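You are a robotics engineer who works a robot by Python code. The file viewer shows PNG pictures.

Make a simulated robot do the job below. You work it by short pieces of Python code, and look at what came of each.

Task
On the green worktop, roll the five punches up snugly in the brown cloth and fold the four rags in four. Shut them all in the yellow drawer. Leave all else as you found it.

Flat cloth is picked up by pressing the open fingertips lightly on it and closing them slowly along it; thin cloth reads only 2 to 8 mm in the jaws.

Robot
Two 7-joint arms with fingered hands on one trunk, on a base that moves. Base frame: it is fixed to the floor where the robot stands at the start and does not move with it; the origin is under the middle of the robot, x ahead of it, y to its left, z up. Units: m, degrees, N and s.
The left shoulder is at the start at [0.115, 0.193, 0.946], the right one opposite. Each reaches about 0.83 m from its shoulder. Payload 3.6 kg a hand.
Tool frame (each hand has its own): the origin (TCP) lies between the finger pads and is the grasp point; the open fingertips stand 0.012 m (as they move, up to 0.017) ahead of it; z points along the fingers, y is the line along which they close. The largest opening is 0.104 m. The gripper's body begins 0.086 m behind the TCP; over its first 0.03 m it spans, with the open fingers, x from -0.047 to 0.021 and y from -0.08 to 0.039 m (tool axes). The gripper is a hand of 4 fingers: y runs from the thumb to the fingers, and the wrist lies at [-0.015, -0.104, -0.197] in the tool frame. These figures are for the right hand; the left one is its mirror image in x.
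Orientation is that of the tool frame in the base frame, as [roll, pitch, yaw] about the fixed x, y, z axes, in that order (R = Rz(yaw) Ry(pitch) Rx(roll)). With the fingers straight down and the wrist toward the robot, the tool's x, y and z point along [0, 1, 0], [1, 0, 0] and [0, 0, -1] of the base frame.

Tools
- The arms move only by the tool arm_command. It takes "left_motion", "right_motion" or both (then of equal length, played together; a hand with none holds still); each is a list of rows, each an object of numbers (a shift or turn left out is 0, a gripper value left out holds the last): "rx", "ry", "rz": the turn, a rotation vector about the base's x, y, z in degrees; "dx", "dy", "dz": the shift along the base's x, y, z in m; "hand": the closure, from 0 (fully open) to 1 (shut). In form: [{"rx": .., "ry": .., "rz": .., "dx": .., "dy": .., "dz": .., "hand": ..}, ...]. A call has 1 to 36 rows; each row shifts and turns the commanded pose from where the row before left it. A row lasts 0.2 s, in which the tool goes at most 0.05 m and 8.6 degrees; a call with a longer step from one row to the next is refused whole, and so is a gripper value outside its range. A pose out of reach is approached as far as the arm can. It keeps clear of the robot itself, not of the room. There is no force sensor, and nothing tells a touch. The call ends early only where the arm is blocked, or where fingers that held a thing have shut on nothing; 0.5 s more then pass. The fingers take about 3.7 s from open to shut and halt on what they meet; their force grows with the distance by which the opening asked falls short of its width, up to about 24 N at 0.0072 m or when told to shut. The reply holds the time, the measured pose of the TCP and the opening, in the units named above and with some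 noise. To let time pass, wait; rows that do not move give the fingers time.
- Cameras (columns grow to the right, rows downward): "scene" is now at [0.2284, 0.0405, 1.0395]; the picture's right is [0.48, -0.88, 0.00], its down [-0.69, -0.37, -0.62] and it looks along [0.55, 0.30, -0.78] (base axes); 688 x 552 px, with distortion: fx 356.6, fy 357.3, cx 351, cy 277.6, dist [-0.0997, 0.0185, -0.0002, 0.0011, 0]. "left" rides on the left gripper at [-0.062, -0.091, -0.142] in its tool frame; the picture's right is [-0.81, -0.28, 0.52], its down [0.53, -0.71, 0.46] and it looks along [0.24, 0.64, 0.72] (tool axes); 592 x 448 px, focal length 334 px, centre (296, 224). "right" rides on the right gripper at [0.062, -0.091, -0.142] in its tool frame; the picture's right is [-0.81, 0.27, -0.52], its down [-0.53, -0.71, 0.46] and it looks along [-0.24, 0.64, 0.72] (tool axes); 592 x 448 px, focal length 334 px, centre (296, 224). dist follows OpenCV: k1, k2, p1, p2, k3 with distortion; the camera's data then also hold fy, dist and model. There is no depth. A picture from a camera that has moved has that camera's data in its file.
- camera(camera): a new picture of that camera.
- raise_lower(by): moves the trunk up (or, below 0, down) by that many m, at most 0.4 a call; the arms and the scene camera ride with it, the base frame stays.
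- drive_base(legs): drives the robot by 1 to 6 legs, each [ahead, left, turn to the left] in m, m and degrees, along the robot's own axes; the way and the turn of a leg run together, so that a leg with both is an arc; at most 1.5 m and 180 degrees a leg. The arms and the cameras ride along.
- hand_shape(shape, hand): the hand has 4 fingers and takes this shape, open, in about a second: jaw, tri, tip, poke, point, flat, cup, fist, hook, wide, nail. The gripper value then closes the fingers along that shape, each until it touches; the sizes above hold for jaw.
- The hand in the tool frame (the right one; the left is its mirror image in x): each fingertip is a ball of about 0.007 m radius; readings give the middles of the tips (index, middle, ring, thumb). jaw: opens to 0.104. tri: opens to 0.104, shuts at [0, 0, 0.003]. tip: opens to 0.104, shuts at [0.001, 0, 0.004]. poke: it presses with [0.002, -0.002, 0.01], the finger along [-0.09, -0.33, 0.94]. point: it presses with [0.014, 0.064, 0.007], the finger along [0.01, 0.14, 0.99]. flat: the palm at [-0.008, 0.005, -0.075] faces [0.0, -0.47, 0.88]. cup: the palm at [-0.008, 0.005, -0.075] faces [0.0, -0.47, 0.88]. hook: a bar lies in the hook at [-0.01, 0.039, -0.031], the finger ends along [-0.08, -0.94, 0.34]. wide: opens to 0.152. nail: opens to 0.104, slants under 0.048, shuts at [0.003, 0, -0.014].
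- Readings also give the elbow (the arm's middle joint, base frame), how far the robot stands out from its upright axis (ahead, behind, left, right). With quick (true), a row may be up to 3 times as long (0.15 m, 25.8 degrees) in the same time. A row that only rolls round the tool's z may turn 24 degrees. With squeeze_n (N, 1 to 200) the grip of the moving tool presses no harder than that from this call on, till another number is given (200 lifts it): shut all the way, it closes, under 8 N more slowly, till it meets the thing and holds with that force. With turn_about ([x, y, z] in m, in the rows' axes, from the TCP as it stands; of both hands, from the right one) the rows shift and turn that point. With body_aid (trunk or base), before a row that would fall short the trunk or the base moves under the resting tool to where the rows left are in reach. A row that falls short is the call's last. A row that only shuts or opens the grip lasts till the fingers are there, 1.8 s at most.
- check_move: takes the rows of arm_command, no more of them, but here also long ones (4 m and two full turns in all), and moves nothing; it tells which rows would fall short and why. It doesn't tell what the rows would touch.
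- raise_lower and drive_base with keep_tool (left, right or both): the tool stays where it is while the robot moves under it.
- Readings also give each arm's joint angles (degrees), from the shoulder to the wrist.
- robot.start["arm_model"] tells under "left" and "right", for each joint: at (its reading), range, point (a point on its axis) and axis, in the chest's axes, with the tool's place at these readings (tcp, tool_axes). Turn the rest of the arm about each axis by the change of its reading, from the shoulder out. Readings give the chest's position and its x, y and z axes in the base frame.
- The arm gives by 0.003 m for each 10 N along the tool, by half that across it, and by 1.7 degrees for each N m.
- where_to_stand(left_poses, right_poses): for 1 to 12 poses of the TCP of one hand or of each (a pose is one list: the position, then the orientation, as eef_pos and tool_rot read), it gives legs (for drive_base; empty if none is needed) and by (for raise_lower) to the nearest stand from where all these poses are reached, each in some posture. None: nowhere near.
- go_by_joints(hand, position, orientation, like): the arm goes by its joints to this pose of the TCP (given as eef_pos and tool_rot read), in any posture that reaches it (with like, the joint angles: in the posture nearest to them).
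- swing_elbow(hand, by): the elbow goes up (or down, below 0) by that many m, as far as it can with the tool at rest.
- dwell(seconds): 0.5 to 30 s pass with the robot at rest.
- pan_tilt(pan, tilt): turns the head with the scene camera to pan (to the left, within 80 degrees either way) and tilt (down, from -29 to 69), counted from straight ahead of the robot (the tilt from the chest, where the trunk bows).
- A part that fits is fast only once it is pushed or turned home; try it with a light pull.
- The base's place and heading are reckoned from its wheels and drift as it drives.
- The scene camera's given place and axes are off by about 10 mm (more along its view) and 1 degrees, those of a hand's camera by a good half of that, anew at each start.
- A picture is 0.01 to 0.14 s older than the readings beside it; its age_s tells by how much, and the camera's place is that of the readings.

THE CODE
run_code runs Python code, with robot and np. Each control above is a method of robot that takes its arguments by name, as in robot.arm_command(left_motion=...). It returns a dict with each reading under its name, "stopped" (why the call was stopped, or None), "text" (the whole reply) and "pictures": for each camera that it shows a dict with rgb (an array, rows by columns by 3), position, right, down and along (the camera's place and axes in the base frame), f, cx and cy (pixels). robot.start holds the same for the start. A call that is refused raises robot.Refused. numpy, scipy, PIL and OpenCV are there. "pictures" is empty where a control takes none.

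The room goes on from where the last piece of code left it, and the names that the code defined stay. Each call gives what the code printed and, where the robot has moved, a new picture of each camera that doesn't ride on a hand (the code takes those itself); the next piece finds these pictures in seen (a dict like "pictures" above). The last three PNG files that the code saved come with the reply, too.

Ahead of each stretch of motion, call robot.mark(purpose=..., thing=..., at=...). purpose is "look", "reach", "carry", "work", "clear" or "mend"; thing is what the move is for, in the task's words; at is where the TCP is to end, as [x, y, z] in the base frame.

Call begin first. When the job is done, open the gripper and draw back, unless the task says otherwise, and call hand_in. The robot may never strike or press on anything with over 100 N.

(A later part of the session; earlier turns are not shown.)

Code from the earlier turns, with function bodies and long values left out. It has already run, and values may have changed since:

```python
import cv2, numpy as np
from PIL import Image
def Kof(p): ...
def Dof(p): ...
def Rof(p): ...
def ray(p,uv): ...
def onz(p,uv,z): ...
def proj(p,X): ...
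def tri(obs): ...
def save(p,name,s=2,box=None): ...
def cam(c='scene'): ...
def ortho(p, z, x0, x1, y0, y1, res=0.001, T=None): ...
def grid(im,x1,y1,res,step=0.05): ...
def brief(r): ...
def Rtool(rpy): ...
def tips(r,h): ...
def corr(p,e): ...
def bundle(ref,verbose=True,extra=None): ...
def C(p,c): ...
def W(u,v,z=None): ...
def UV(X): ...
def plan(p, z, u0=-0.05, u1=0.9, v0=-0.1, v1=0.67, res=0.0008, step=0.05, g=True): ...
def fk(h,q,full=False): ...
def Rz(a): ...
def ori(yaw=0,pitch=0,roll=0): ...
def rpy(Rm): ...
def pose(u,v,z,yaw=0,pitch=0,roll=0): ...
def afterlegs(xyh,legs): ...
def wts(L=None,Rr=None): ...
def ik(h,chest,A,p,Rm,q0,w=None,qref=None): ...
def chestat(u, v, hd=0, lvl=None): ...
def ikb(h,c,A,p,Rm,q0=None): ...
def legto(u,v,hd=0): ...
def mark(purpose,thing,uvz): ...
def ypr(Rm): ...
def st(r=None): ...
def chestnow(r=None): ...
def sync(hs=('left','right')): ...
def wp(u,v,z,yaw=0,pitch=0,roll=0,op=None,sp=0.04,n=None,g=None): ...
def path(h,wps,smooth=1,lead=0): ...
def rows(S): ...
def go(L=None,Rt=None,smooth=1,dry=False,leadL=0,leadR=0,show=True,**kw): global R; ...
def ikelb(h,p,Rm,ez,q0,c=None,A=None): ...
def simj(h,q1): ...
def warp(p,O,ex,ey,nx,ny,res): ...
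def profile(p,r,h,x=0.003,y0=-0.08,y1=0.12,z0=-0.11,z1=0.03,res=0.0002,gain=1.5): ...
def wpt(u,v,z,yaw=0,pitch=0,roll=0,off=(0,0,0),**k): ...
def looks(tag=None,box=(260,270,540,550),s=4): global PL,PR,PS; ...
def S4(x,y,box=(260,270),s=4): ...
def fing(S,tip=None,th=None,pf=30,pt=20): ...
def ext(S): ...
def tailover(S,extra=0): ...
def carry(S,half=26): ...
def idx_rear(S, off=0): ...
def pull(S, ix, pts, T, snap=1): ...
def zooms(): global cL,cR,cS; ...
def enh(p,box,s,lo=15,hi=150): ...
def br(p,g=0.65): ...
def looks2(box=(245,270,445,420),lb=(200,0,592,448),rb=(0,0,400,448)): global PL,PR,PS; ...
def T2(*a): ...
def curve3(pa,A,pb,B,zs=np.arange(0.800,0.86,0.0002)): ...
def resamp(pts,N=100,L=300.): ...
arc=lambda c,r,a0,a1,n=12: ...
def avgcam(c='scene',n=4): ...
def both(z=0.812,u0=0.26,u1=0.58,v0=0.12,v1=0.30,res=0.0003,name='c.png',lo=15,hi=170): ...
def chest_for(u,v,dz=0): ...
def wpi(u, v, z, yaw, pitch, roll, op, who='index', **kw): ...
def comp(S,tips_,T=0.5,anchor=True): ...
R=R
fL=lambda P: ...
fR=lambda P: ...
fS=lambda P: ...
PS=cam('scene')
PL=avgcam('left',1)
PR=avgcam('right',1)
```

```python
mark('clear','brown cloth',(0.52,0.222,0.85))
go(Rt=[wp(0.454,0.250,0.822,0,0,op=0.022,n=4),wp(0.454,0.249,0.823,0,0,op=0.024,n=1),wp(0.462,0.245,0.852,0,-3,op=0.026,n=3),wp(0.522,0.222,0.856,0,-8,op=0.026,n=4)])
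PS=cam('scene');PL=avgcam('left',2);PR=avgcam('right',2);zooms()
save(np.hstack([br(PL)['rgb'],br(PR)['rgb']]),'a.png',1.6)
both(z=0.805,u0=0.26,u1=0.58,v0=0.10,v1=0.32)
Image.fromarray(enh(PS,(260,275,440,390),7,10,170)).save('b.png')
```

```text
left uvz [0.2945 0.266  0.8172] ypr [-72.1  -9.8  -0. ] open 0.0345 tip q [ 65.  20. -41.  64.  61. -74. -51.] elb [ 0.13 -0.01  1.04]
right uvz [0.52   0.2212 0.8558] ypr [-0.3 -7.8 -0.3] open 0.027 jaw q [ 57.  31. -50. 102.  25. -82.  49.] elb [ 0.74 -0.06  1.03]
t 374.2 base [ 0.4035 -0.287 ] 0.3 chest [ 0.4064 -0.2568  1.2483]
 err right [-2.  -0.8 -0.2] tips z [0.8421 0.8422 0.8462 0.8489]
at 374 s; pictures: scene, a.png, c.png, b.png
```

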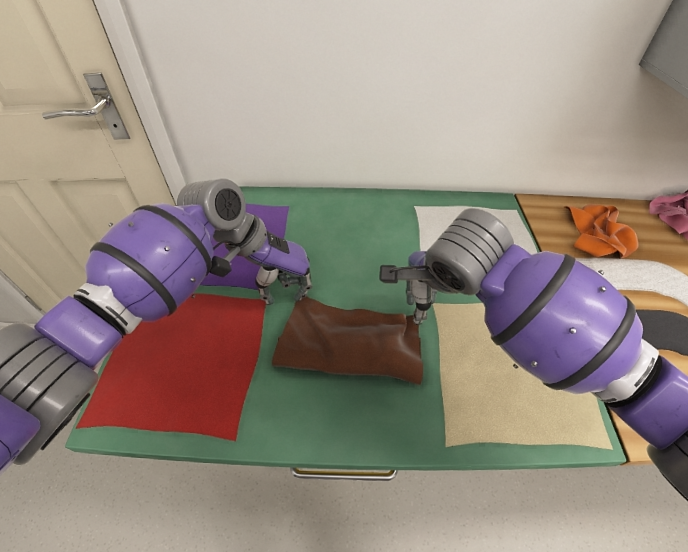

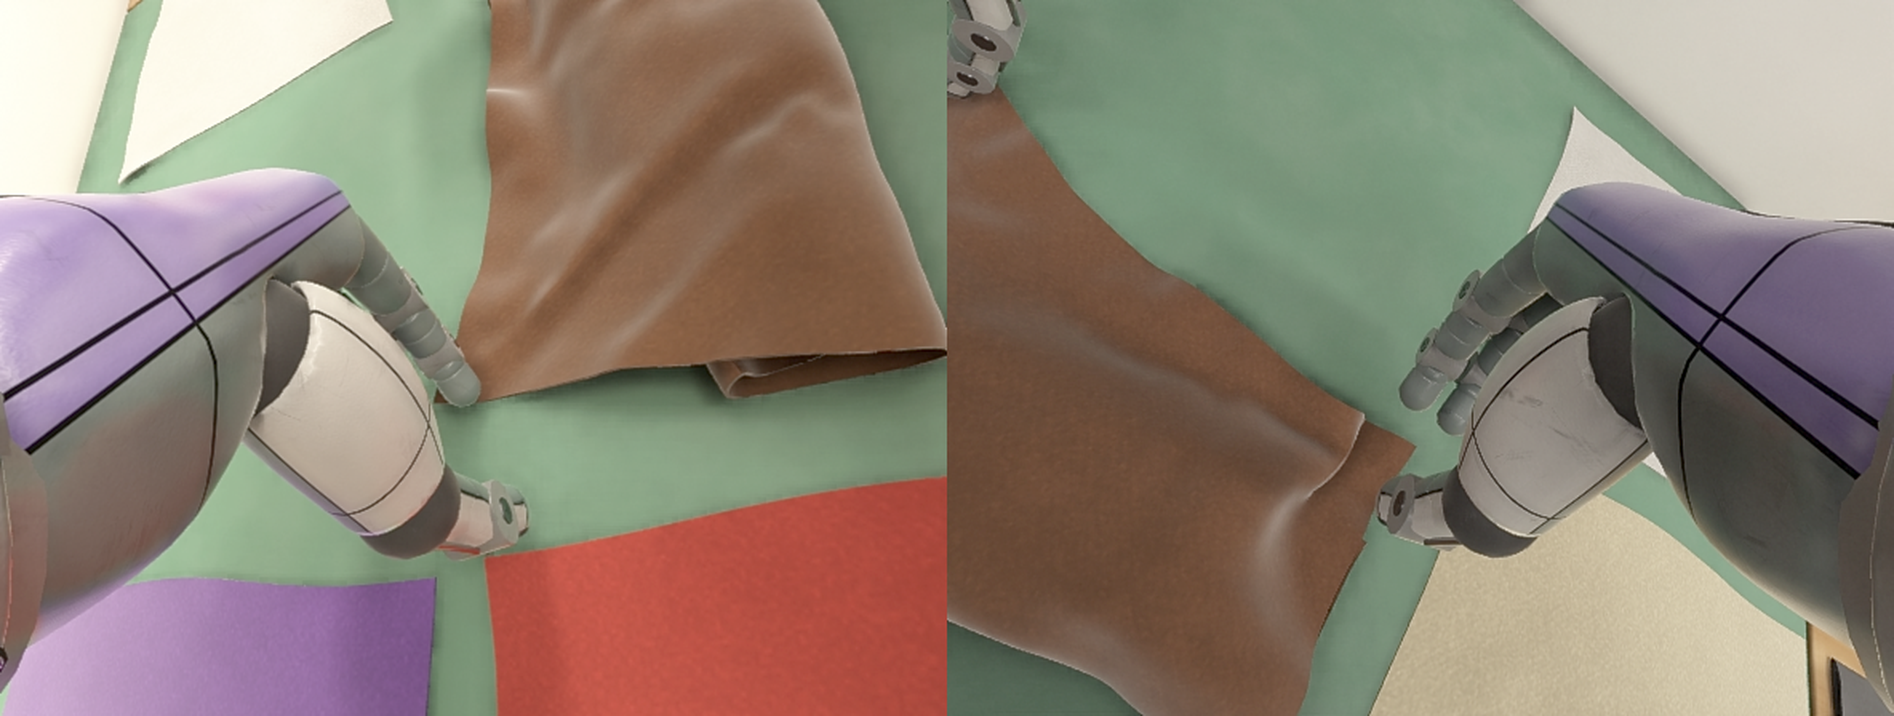

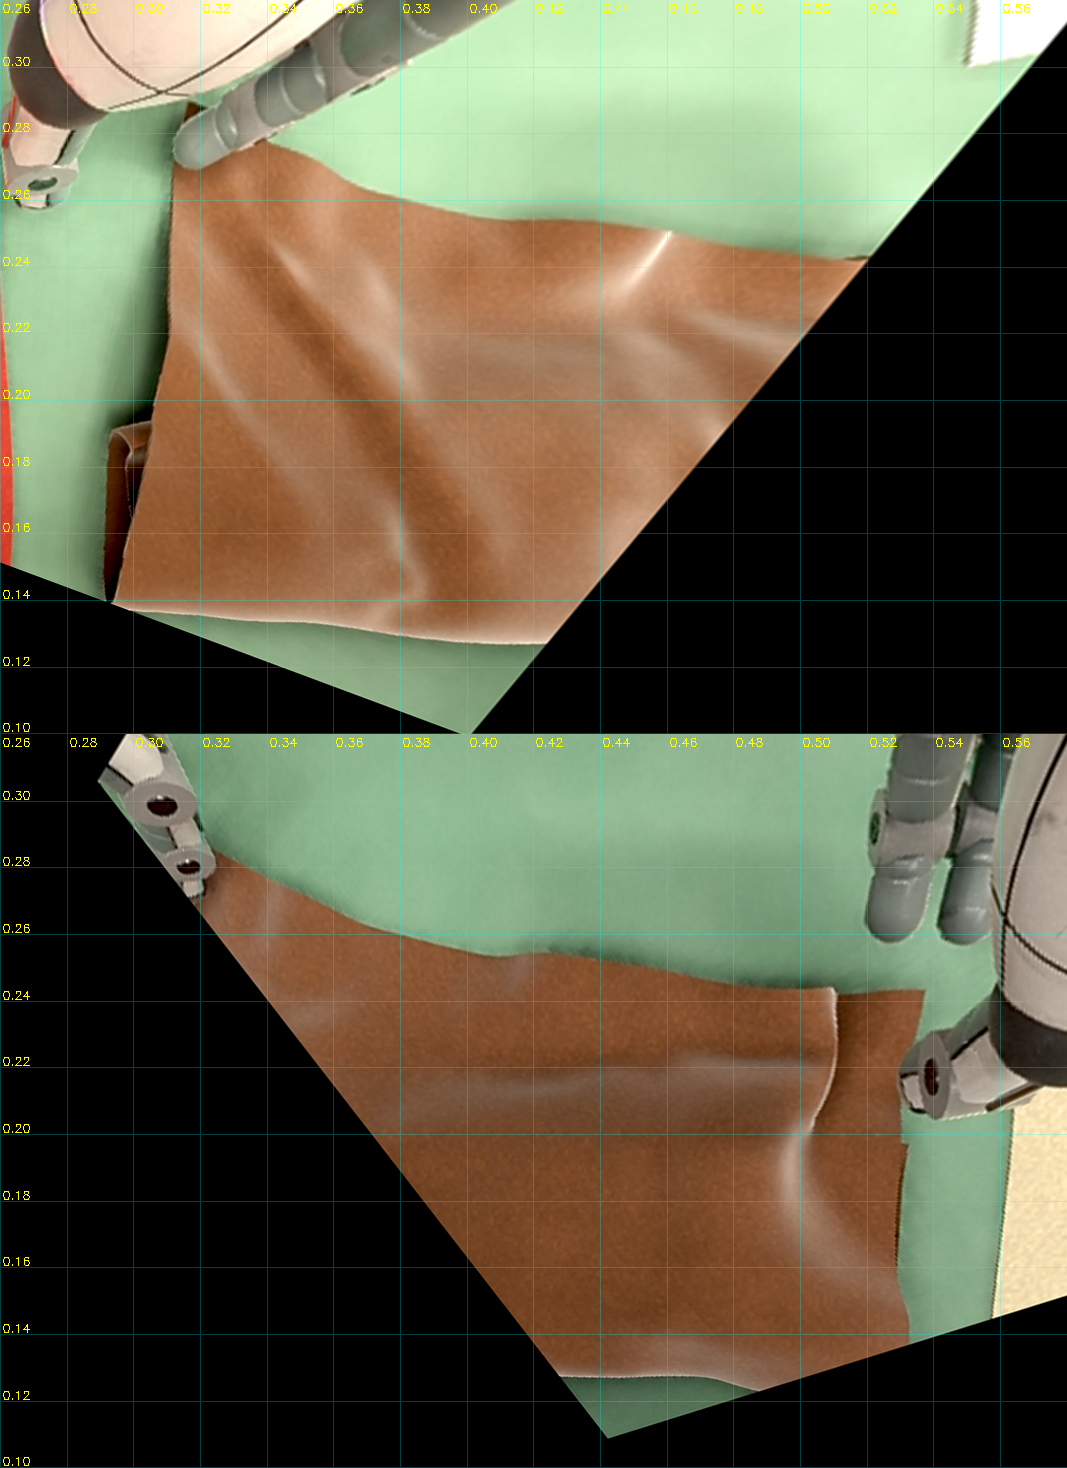

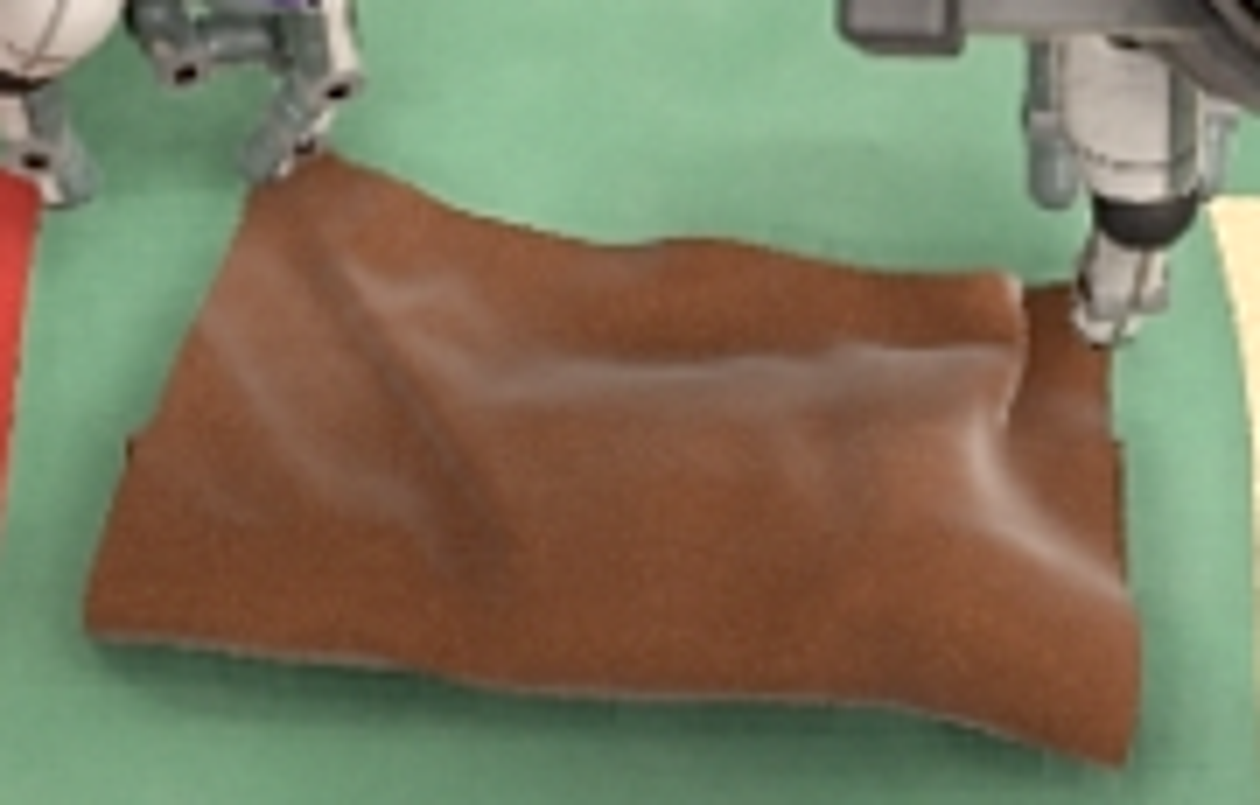

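```python
mark('work','draw the tail of the brown cloth tight',(0.474,0.212,0.826))
OP=0.098
go(Rt=[wpi(0.485,0.238,0.842,0,-15,0,0.085,n=10),wpi(0.472,0.235,0.822,0,-15,0,OP,n=4),wpi(0.472,0.235,0.8088,0,-15,0,OP,n=3),wpi(0.472,0.235,0.8085,0,-15,0,OP,n=1)],squeeze_n=6)
print(R['right_fingertips'])
```

```text
left uvz [0.2943 0.2661 0.8172] ypr [-72.1  -9.8  -0. ] open 0.0351 tip q [ 65.  20. -41.  64.  61. -74. -51.] elb [ 0.13 -0.01  1.04]
right uvz [0.4699 0.1819 0.8272] ypr [ -0.5 -14.9   0.2] open 0.0977 jaw q [ 56.  24. -53.  99.  24. -88.  52.] elb [ 0.7  -0.05  1.01]
t 377.9 base [ 0.4035 -0.287 ] 0.3 chest [ 0.4064 -0.2569  1.2483]
 err right [-2.1  0.1  0.8] tips z [0.8024 0.8016 0.8063 0.833 ]
[[0.0059, 0.0545, 0.0039], [-0.0116, 0.0559, 0.0044], [-0.0277, 0.0566, -0.0006], [0.0004, -0.0566, 0.0018]]
at 378 s; pictures: scene
```

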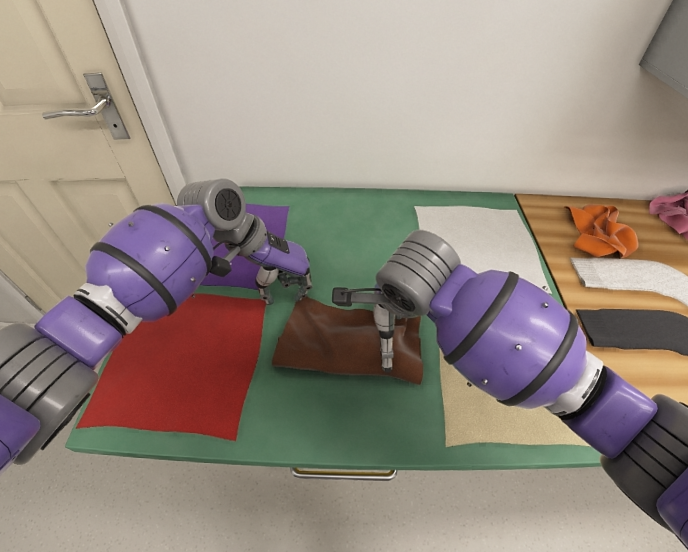

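```python
go(Rt=[wpi(0.476,0.267,0.8085,0,-15,0,OP,n=7)],squeeze_n=6)
PS=cam('scene');PL=avgcam('left',2);PR=avgcam('right',2);zooms()
save(np.hstack([br(PL)['rgb'],br(PR)['rgb']]),'a.png',1.6)
both(z=0.807,u0=0.26,u1=0.58,v0=0.10,v1=0.32)
Image.fromarray(enh(PS,(260,275,440,390),7,10,170)).save('b.png')
```

```text
left uvz [0.2943 0.2658 0.8172] ypr [-72.1  -9.8  -0. ] open 0.0351 tip q [ 65.  20. -41.  64.  61. -74. -51.] elb [ 0.13 -0.01  1.04]
right uvz [0.4737 0.2131 0.8271] ypr [ -0.5 -14.8   0.2] open 0.0963 jaw q [ 59.  22. -52.  92.  26. -85.  49.] elb [ 0.69 -0.04  1.02]
t 379.8 base [ 0.4035 -0.287 ] 0.3 chest [ 0.4063 -0.2571  1.2483]
 err right [-2.3 -0.8  0.7] tips z [0.8019 0.8021 0.8063 0.8315]
at 380 s; pictures: scene, a.png, c.png, b.png
```

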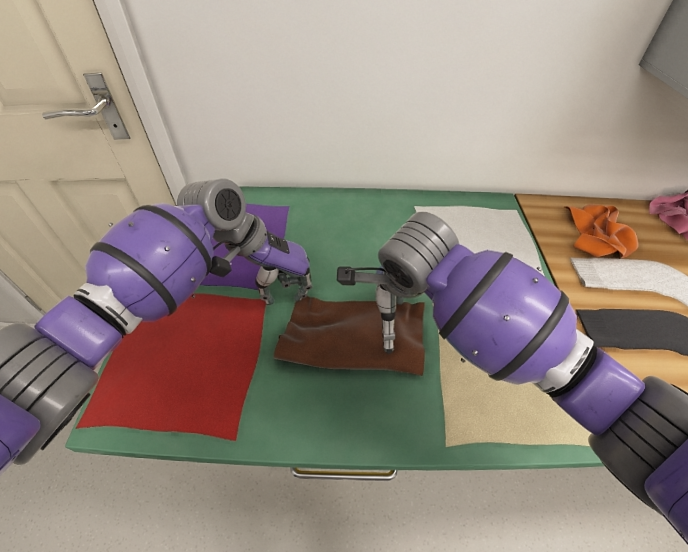

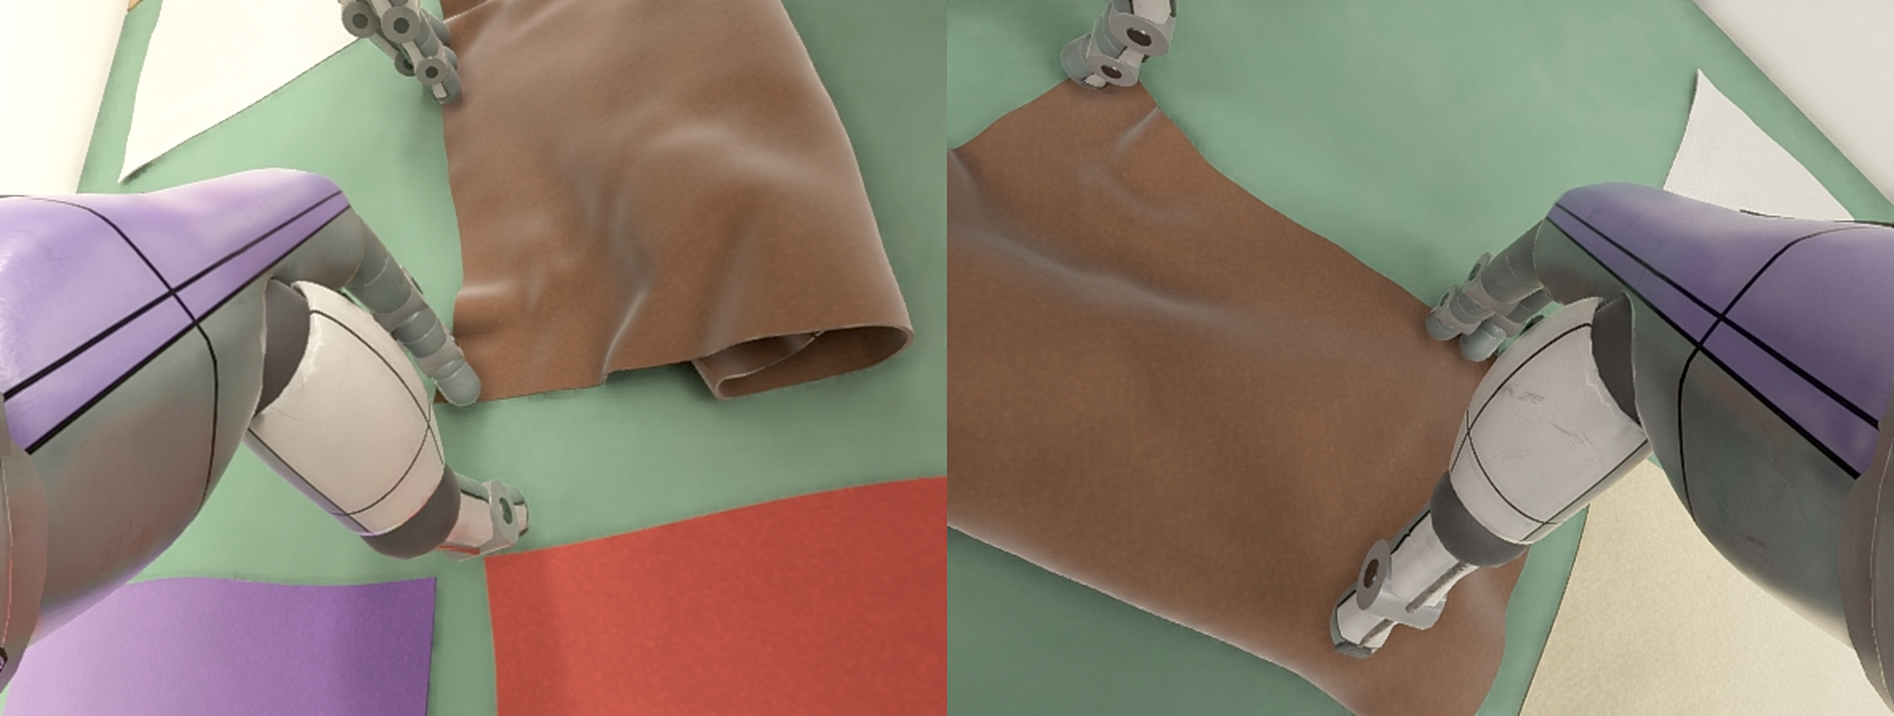

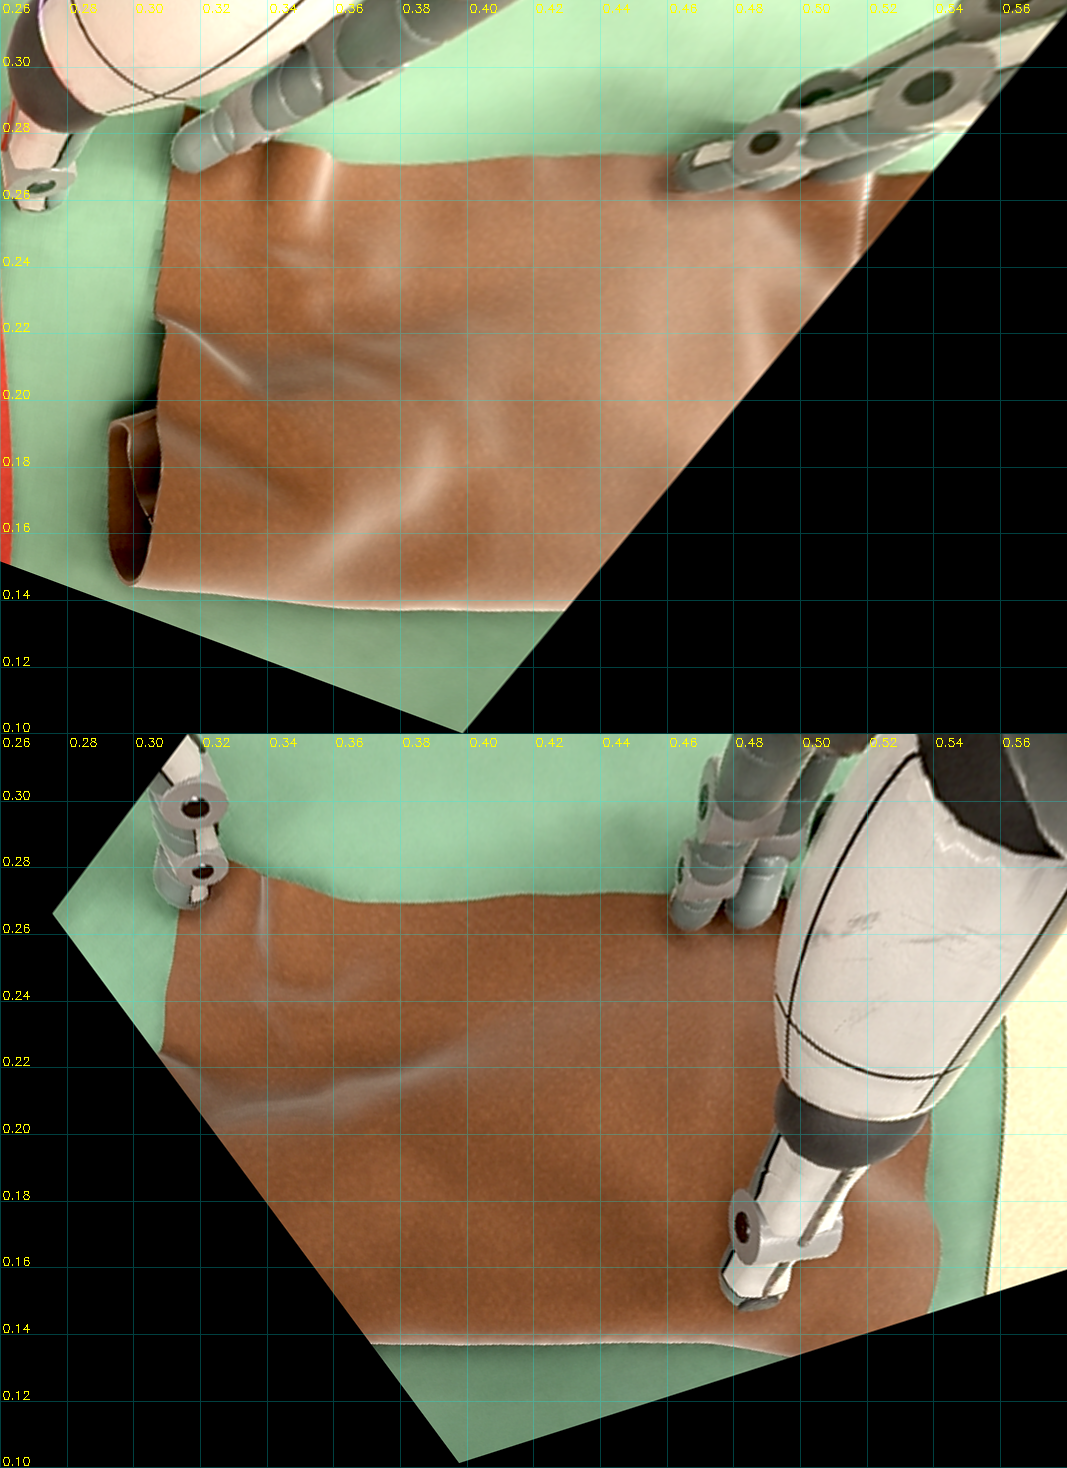

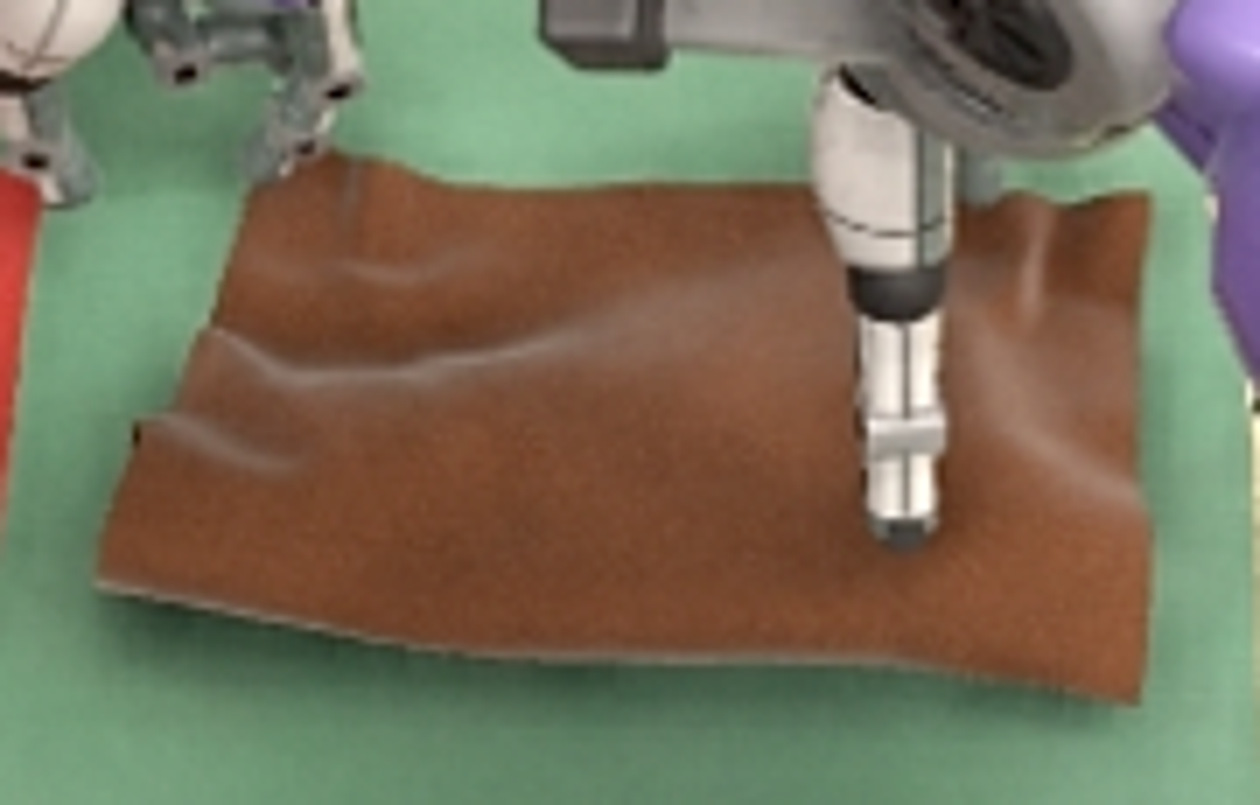

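```python
go(Rt=[wpi(0.477,0.284,0.8083,0,-15,0,OP,n=5)],L=[wpi(0.313,0.284,0.8083,-70,-10,0,0.036,n=5)],squeeze_n=6)
PS=cam('scene');PL=avgcam('left',2);PR=avgcam('right',2);zooms()
save(np.hstack([br(PL)['rgb'],br(PR)['rgb']]),'a.png',1.6)
both(z=0.807,u0=0.26,u1=0.58,v0=0.10,v1=0.32)
Image.fromarray(enh(PS,(260,275,440,390),7,10,170)).save('b.png')
```

```text
left uvz [0.2898 0.2765 0.8169] ypr [-70.2  -9.8  -0.1] open 0.0357 tip q [ 66.  19. -41.  60.  60. -73. -51.] elb [ 0.13 -0.01  1.05]
right uvz [0.4744 0.2305 0.8269] ypr [ -0.4 -14.8   0.2] open 0.0963 jaw q [ 61.  21. -53.  87.  27. -83.  48.] elb [ 0.69 -0.03  1.02]
t 382.3 base [ 0.4035 -0.287 ] 0.3 chest [ 0.4063 -0.2571  1.2485]
 err left [-0.7  0.7  0.8] tips z [0.8019 0.8573 0.8654 0.8111]
 err right [-2.6 -0.3  0.7] tips z [0.8017 0.8013 0.8061 0.8313]
at 382 s; pictures: scene, a.png, c.png, b.png
```

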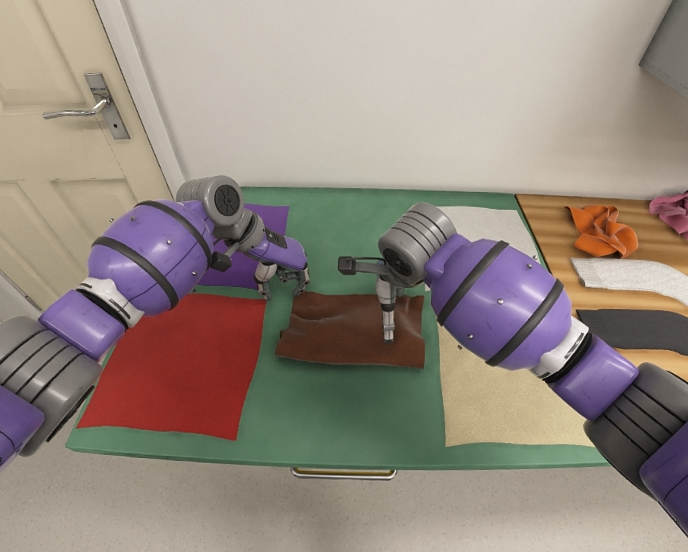

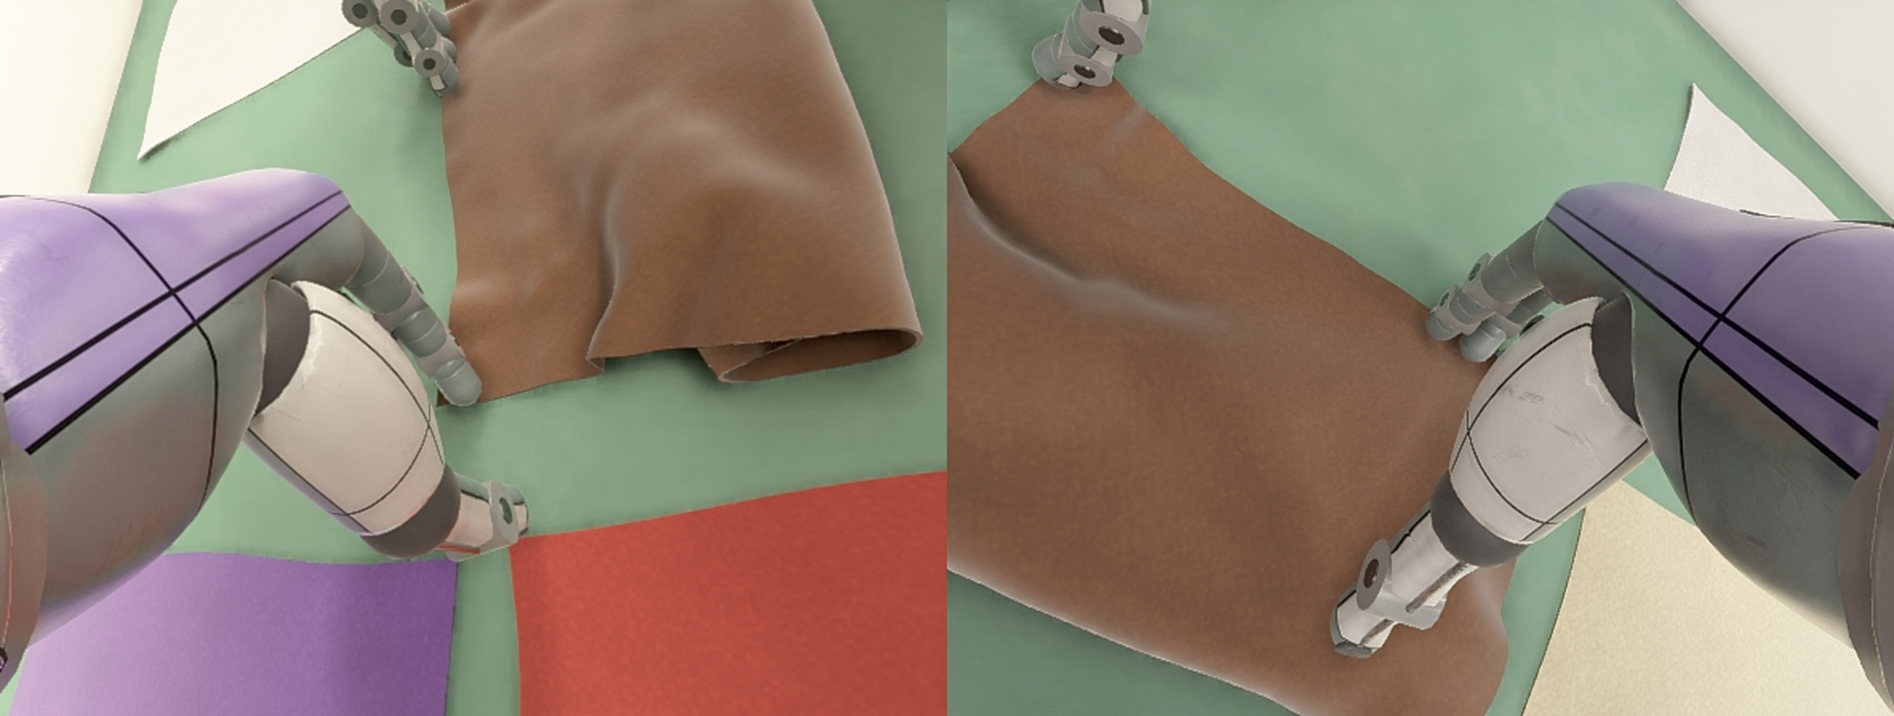

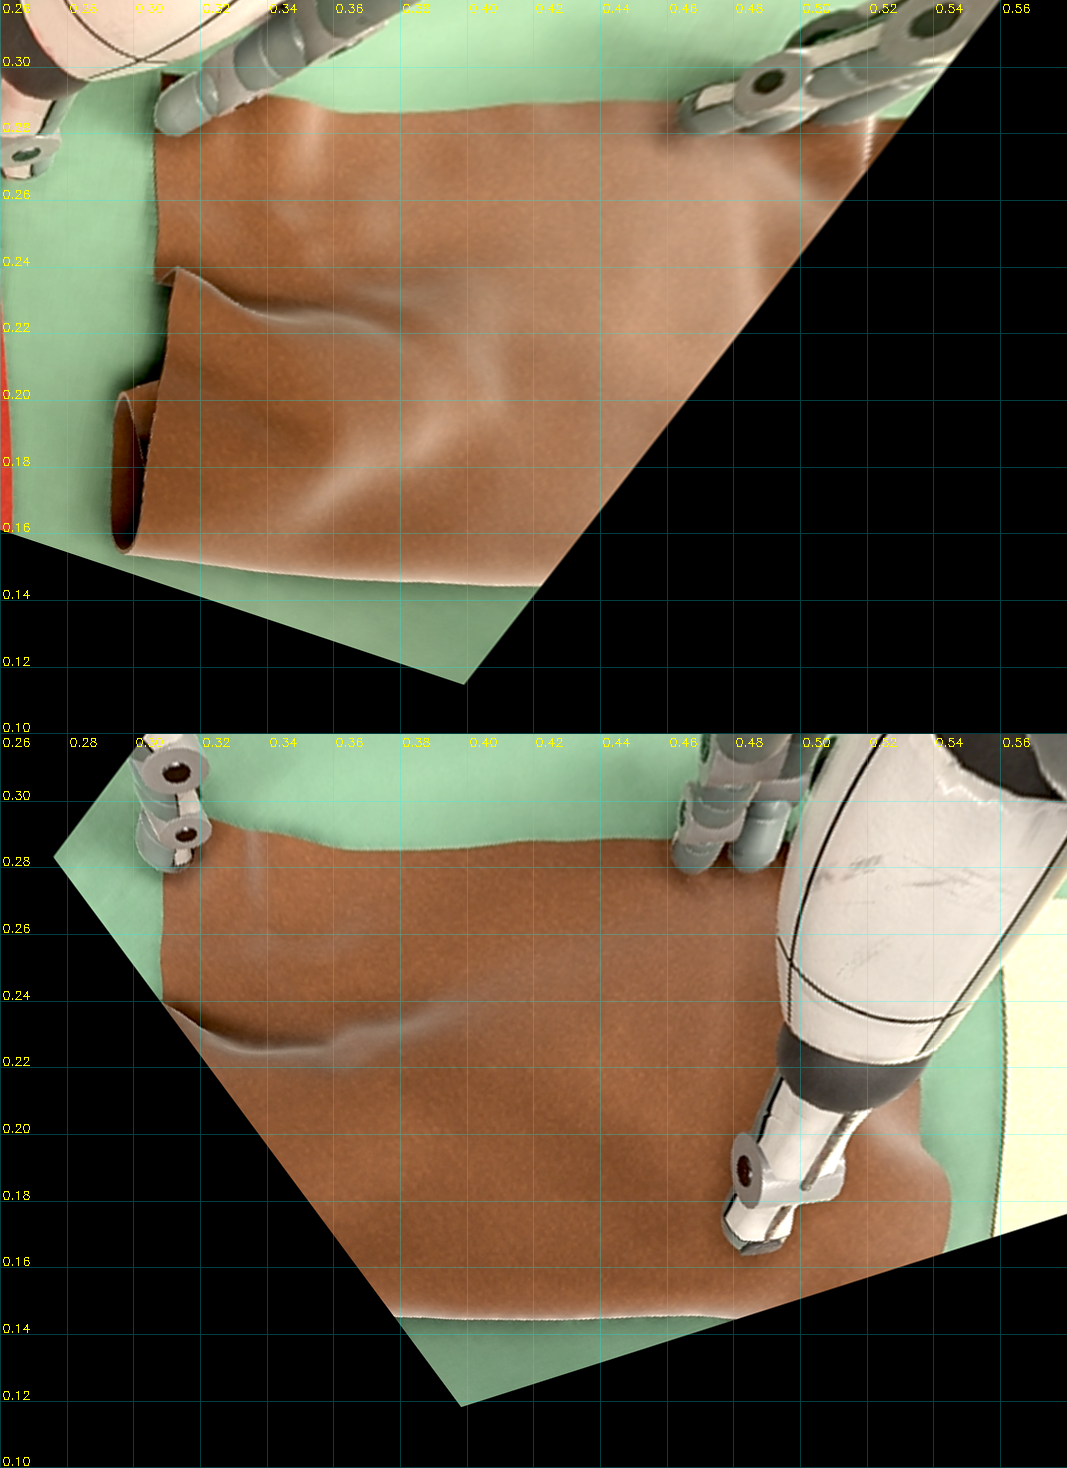

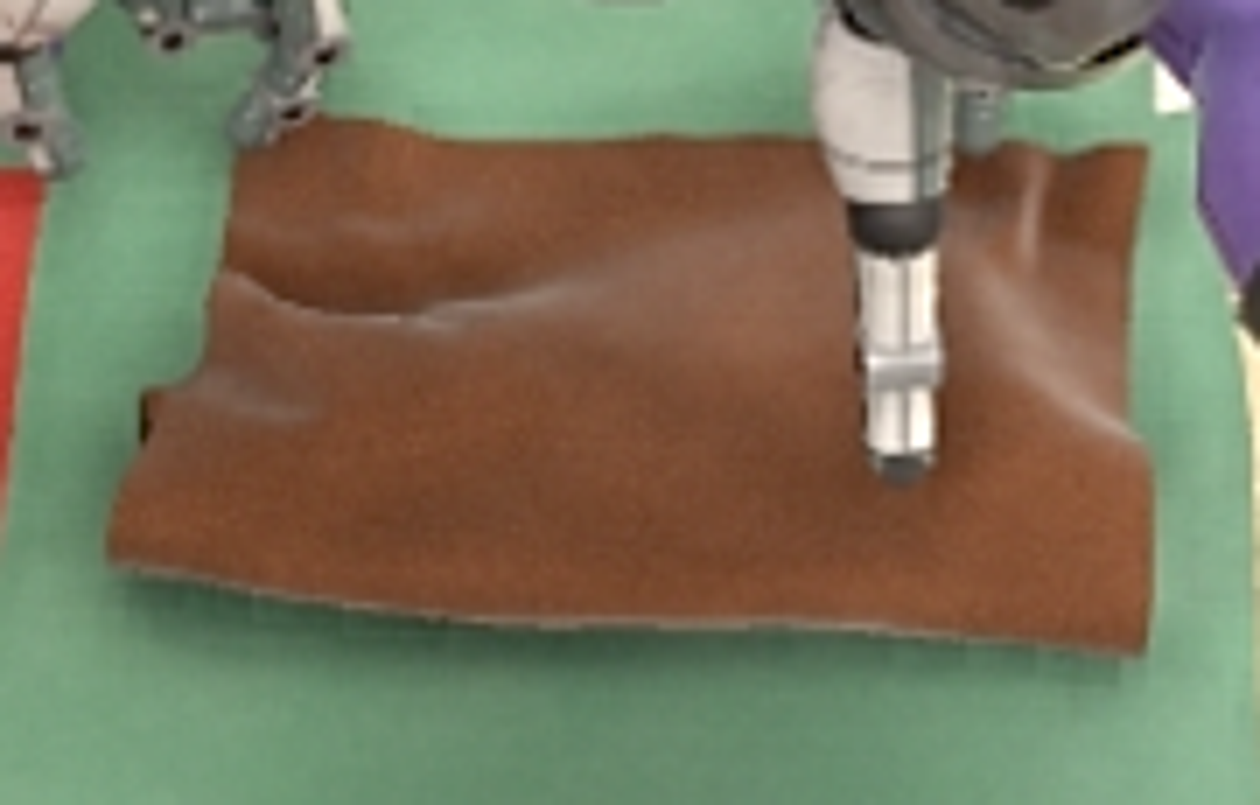

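```python
mark('reach','rolled punches',(0.429,0.176,0.815))
go(Rt=[wpi(0.477,0.282,0.825,0,-13,0,OP,n=2),wp(0.440,0.190,0.856,0,-4,op=0.102,n=4),wp(0.429,0.176,0.852,0,0,op=0.102,n=3)],
   L=[wpi(0.312,0.283,0.83,-70,-8,0,0.036,n=2),wp(0.232,0.25,0.87,-80,0,op=0.036,n=7)],squeeze_n=6)
PS=cam('scene');PL=avgcam('left',2);PR=avgcam('right',2);zooms()
save(np.hstack([br(PL)['rgb'],br(PR)['rgb']]),'a.png',1.6)
both(z=0.807,u0=0.26,u1=0.58,v0=0.10,v1=0.32)
Image.fromarray(enh(PS,(260,275,440,390),7,10,170)).save('b.png')
```

```text
left uvz [0.2306 0.2504 0.87  ] ypr [-80.    0.   -0.2] open 0.036 tip q [ 62.  30. -32.  71.  76. -81. -65.] elb [ 0.07 -0.04  1.05]
right uvz [0.4262 0.1757 0.8519] ypr [-0.2 -0.1 -0.1] open 0.098 jaw q [ 53.  22. -59. 109.   7. -88.  61.] elb [ 0.69 -0.07  1.  ]
t 384.6 base [ 0.4035 -0.287 ] 0.3 chest [ 0.4062 -0.2568  1.2485]
 err left [-1.4  0.4  0. ] tips z [0.8592 0.9104 0.9182 0.8599]
 err right [-2.8 -0.3 -0.1] tips z [0.8403 0.8411 0.8447 0.8428]
at 385 s; pictures: scene, a.png, c.png, b.png
```

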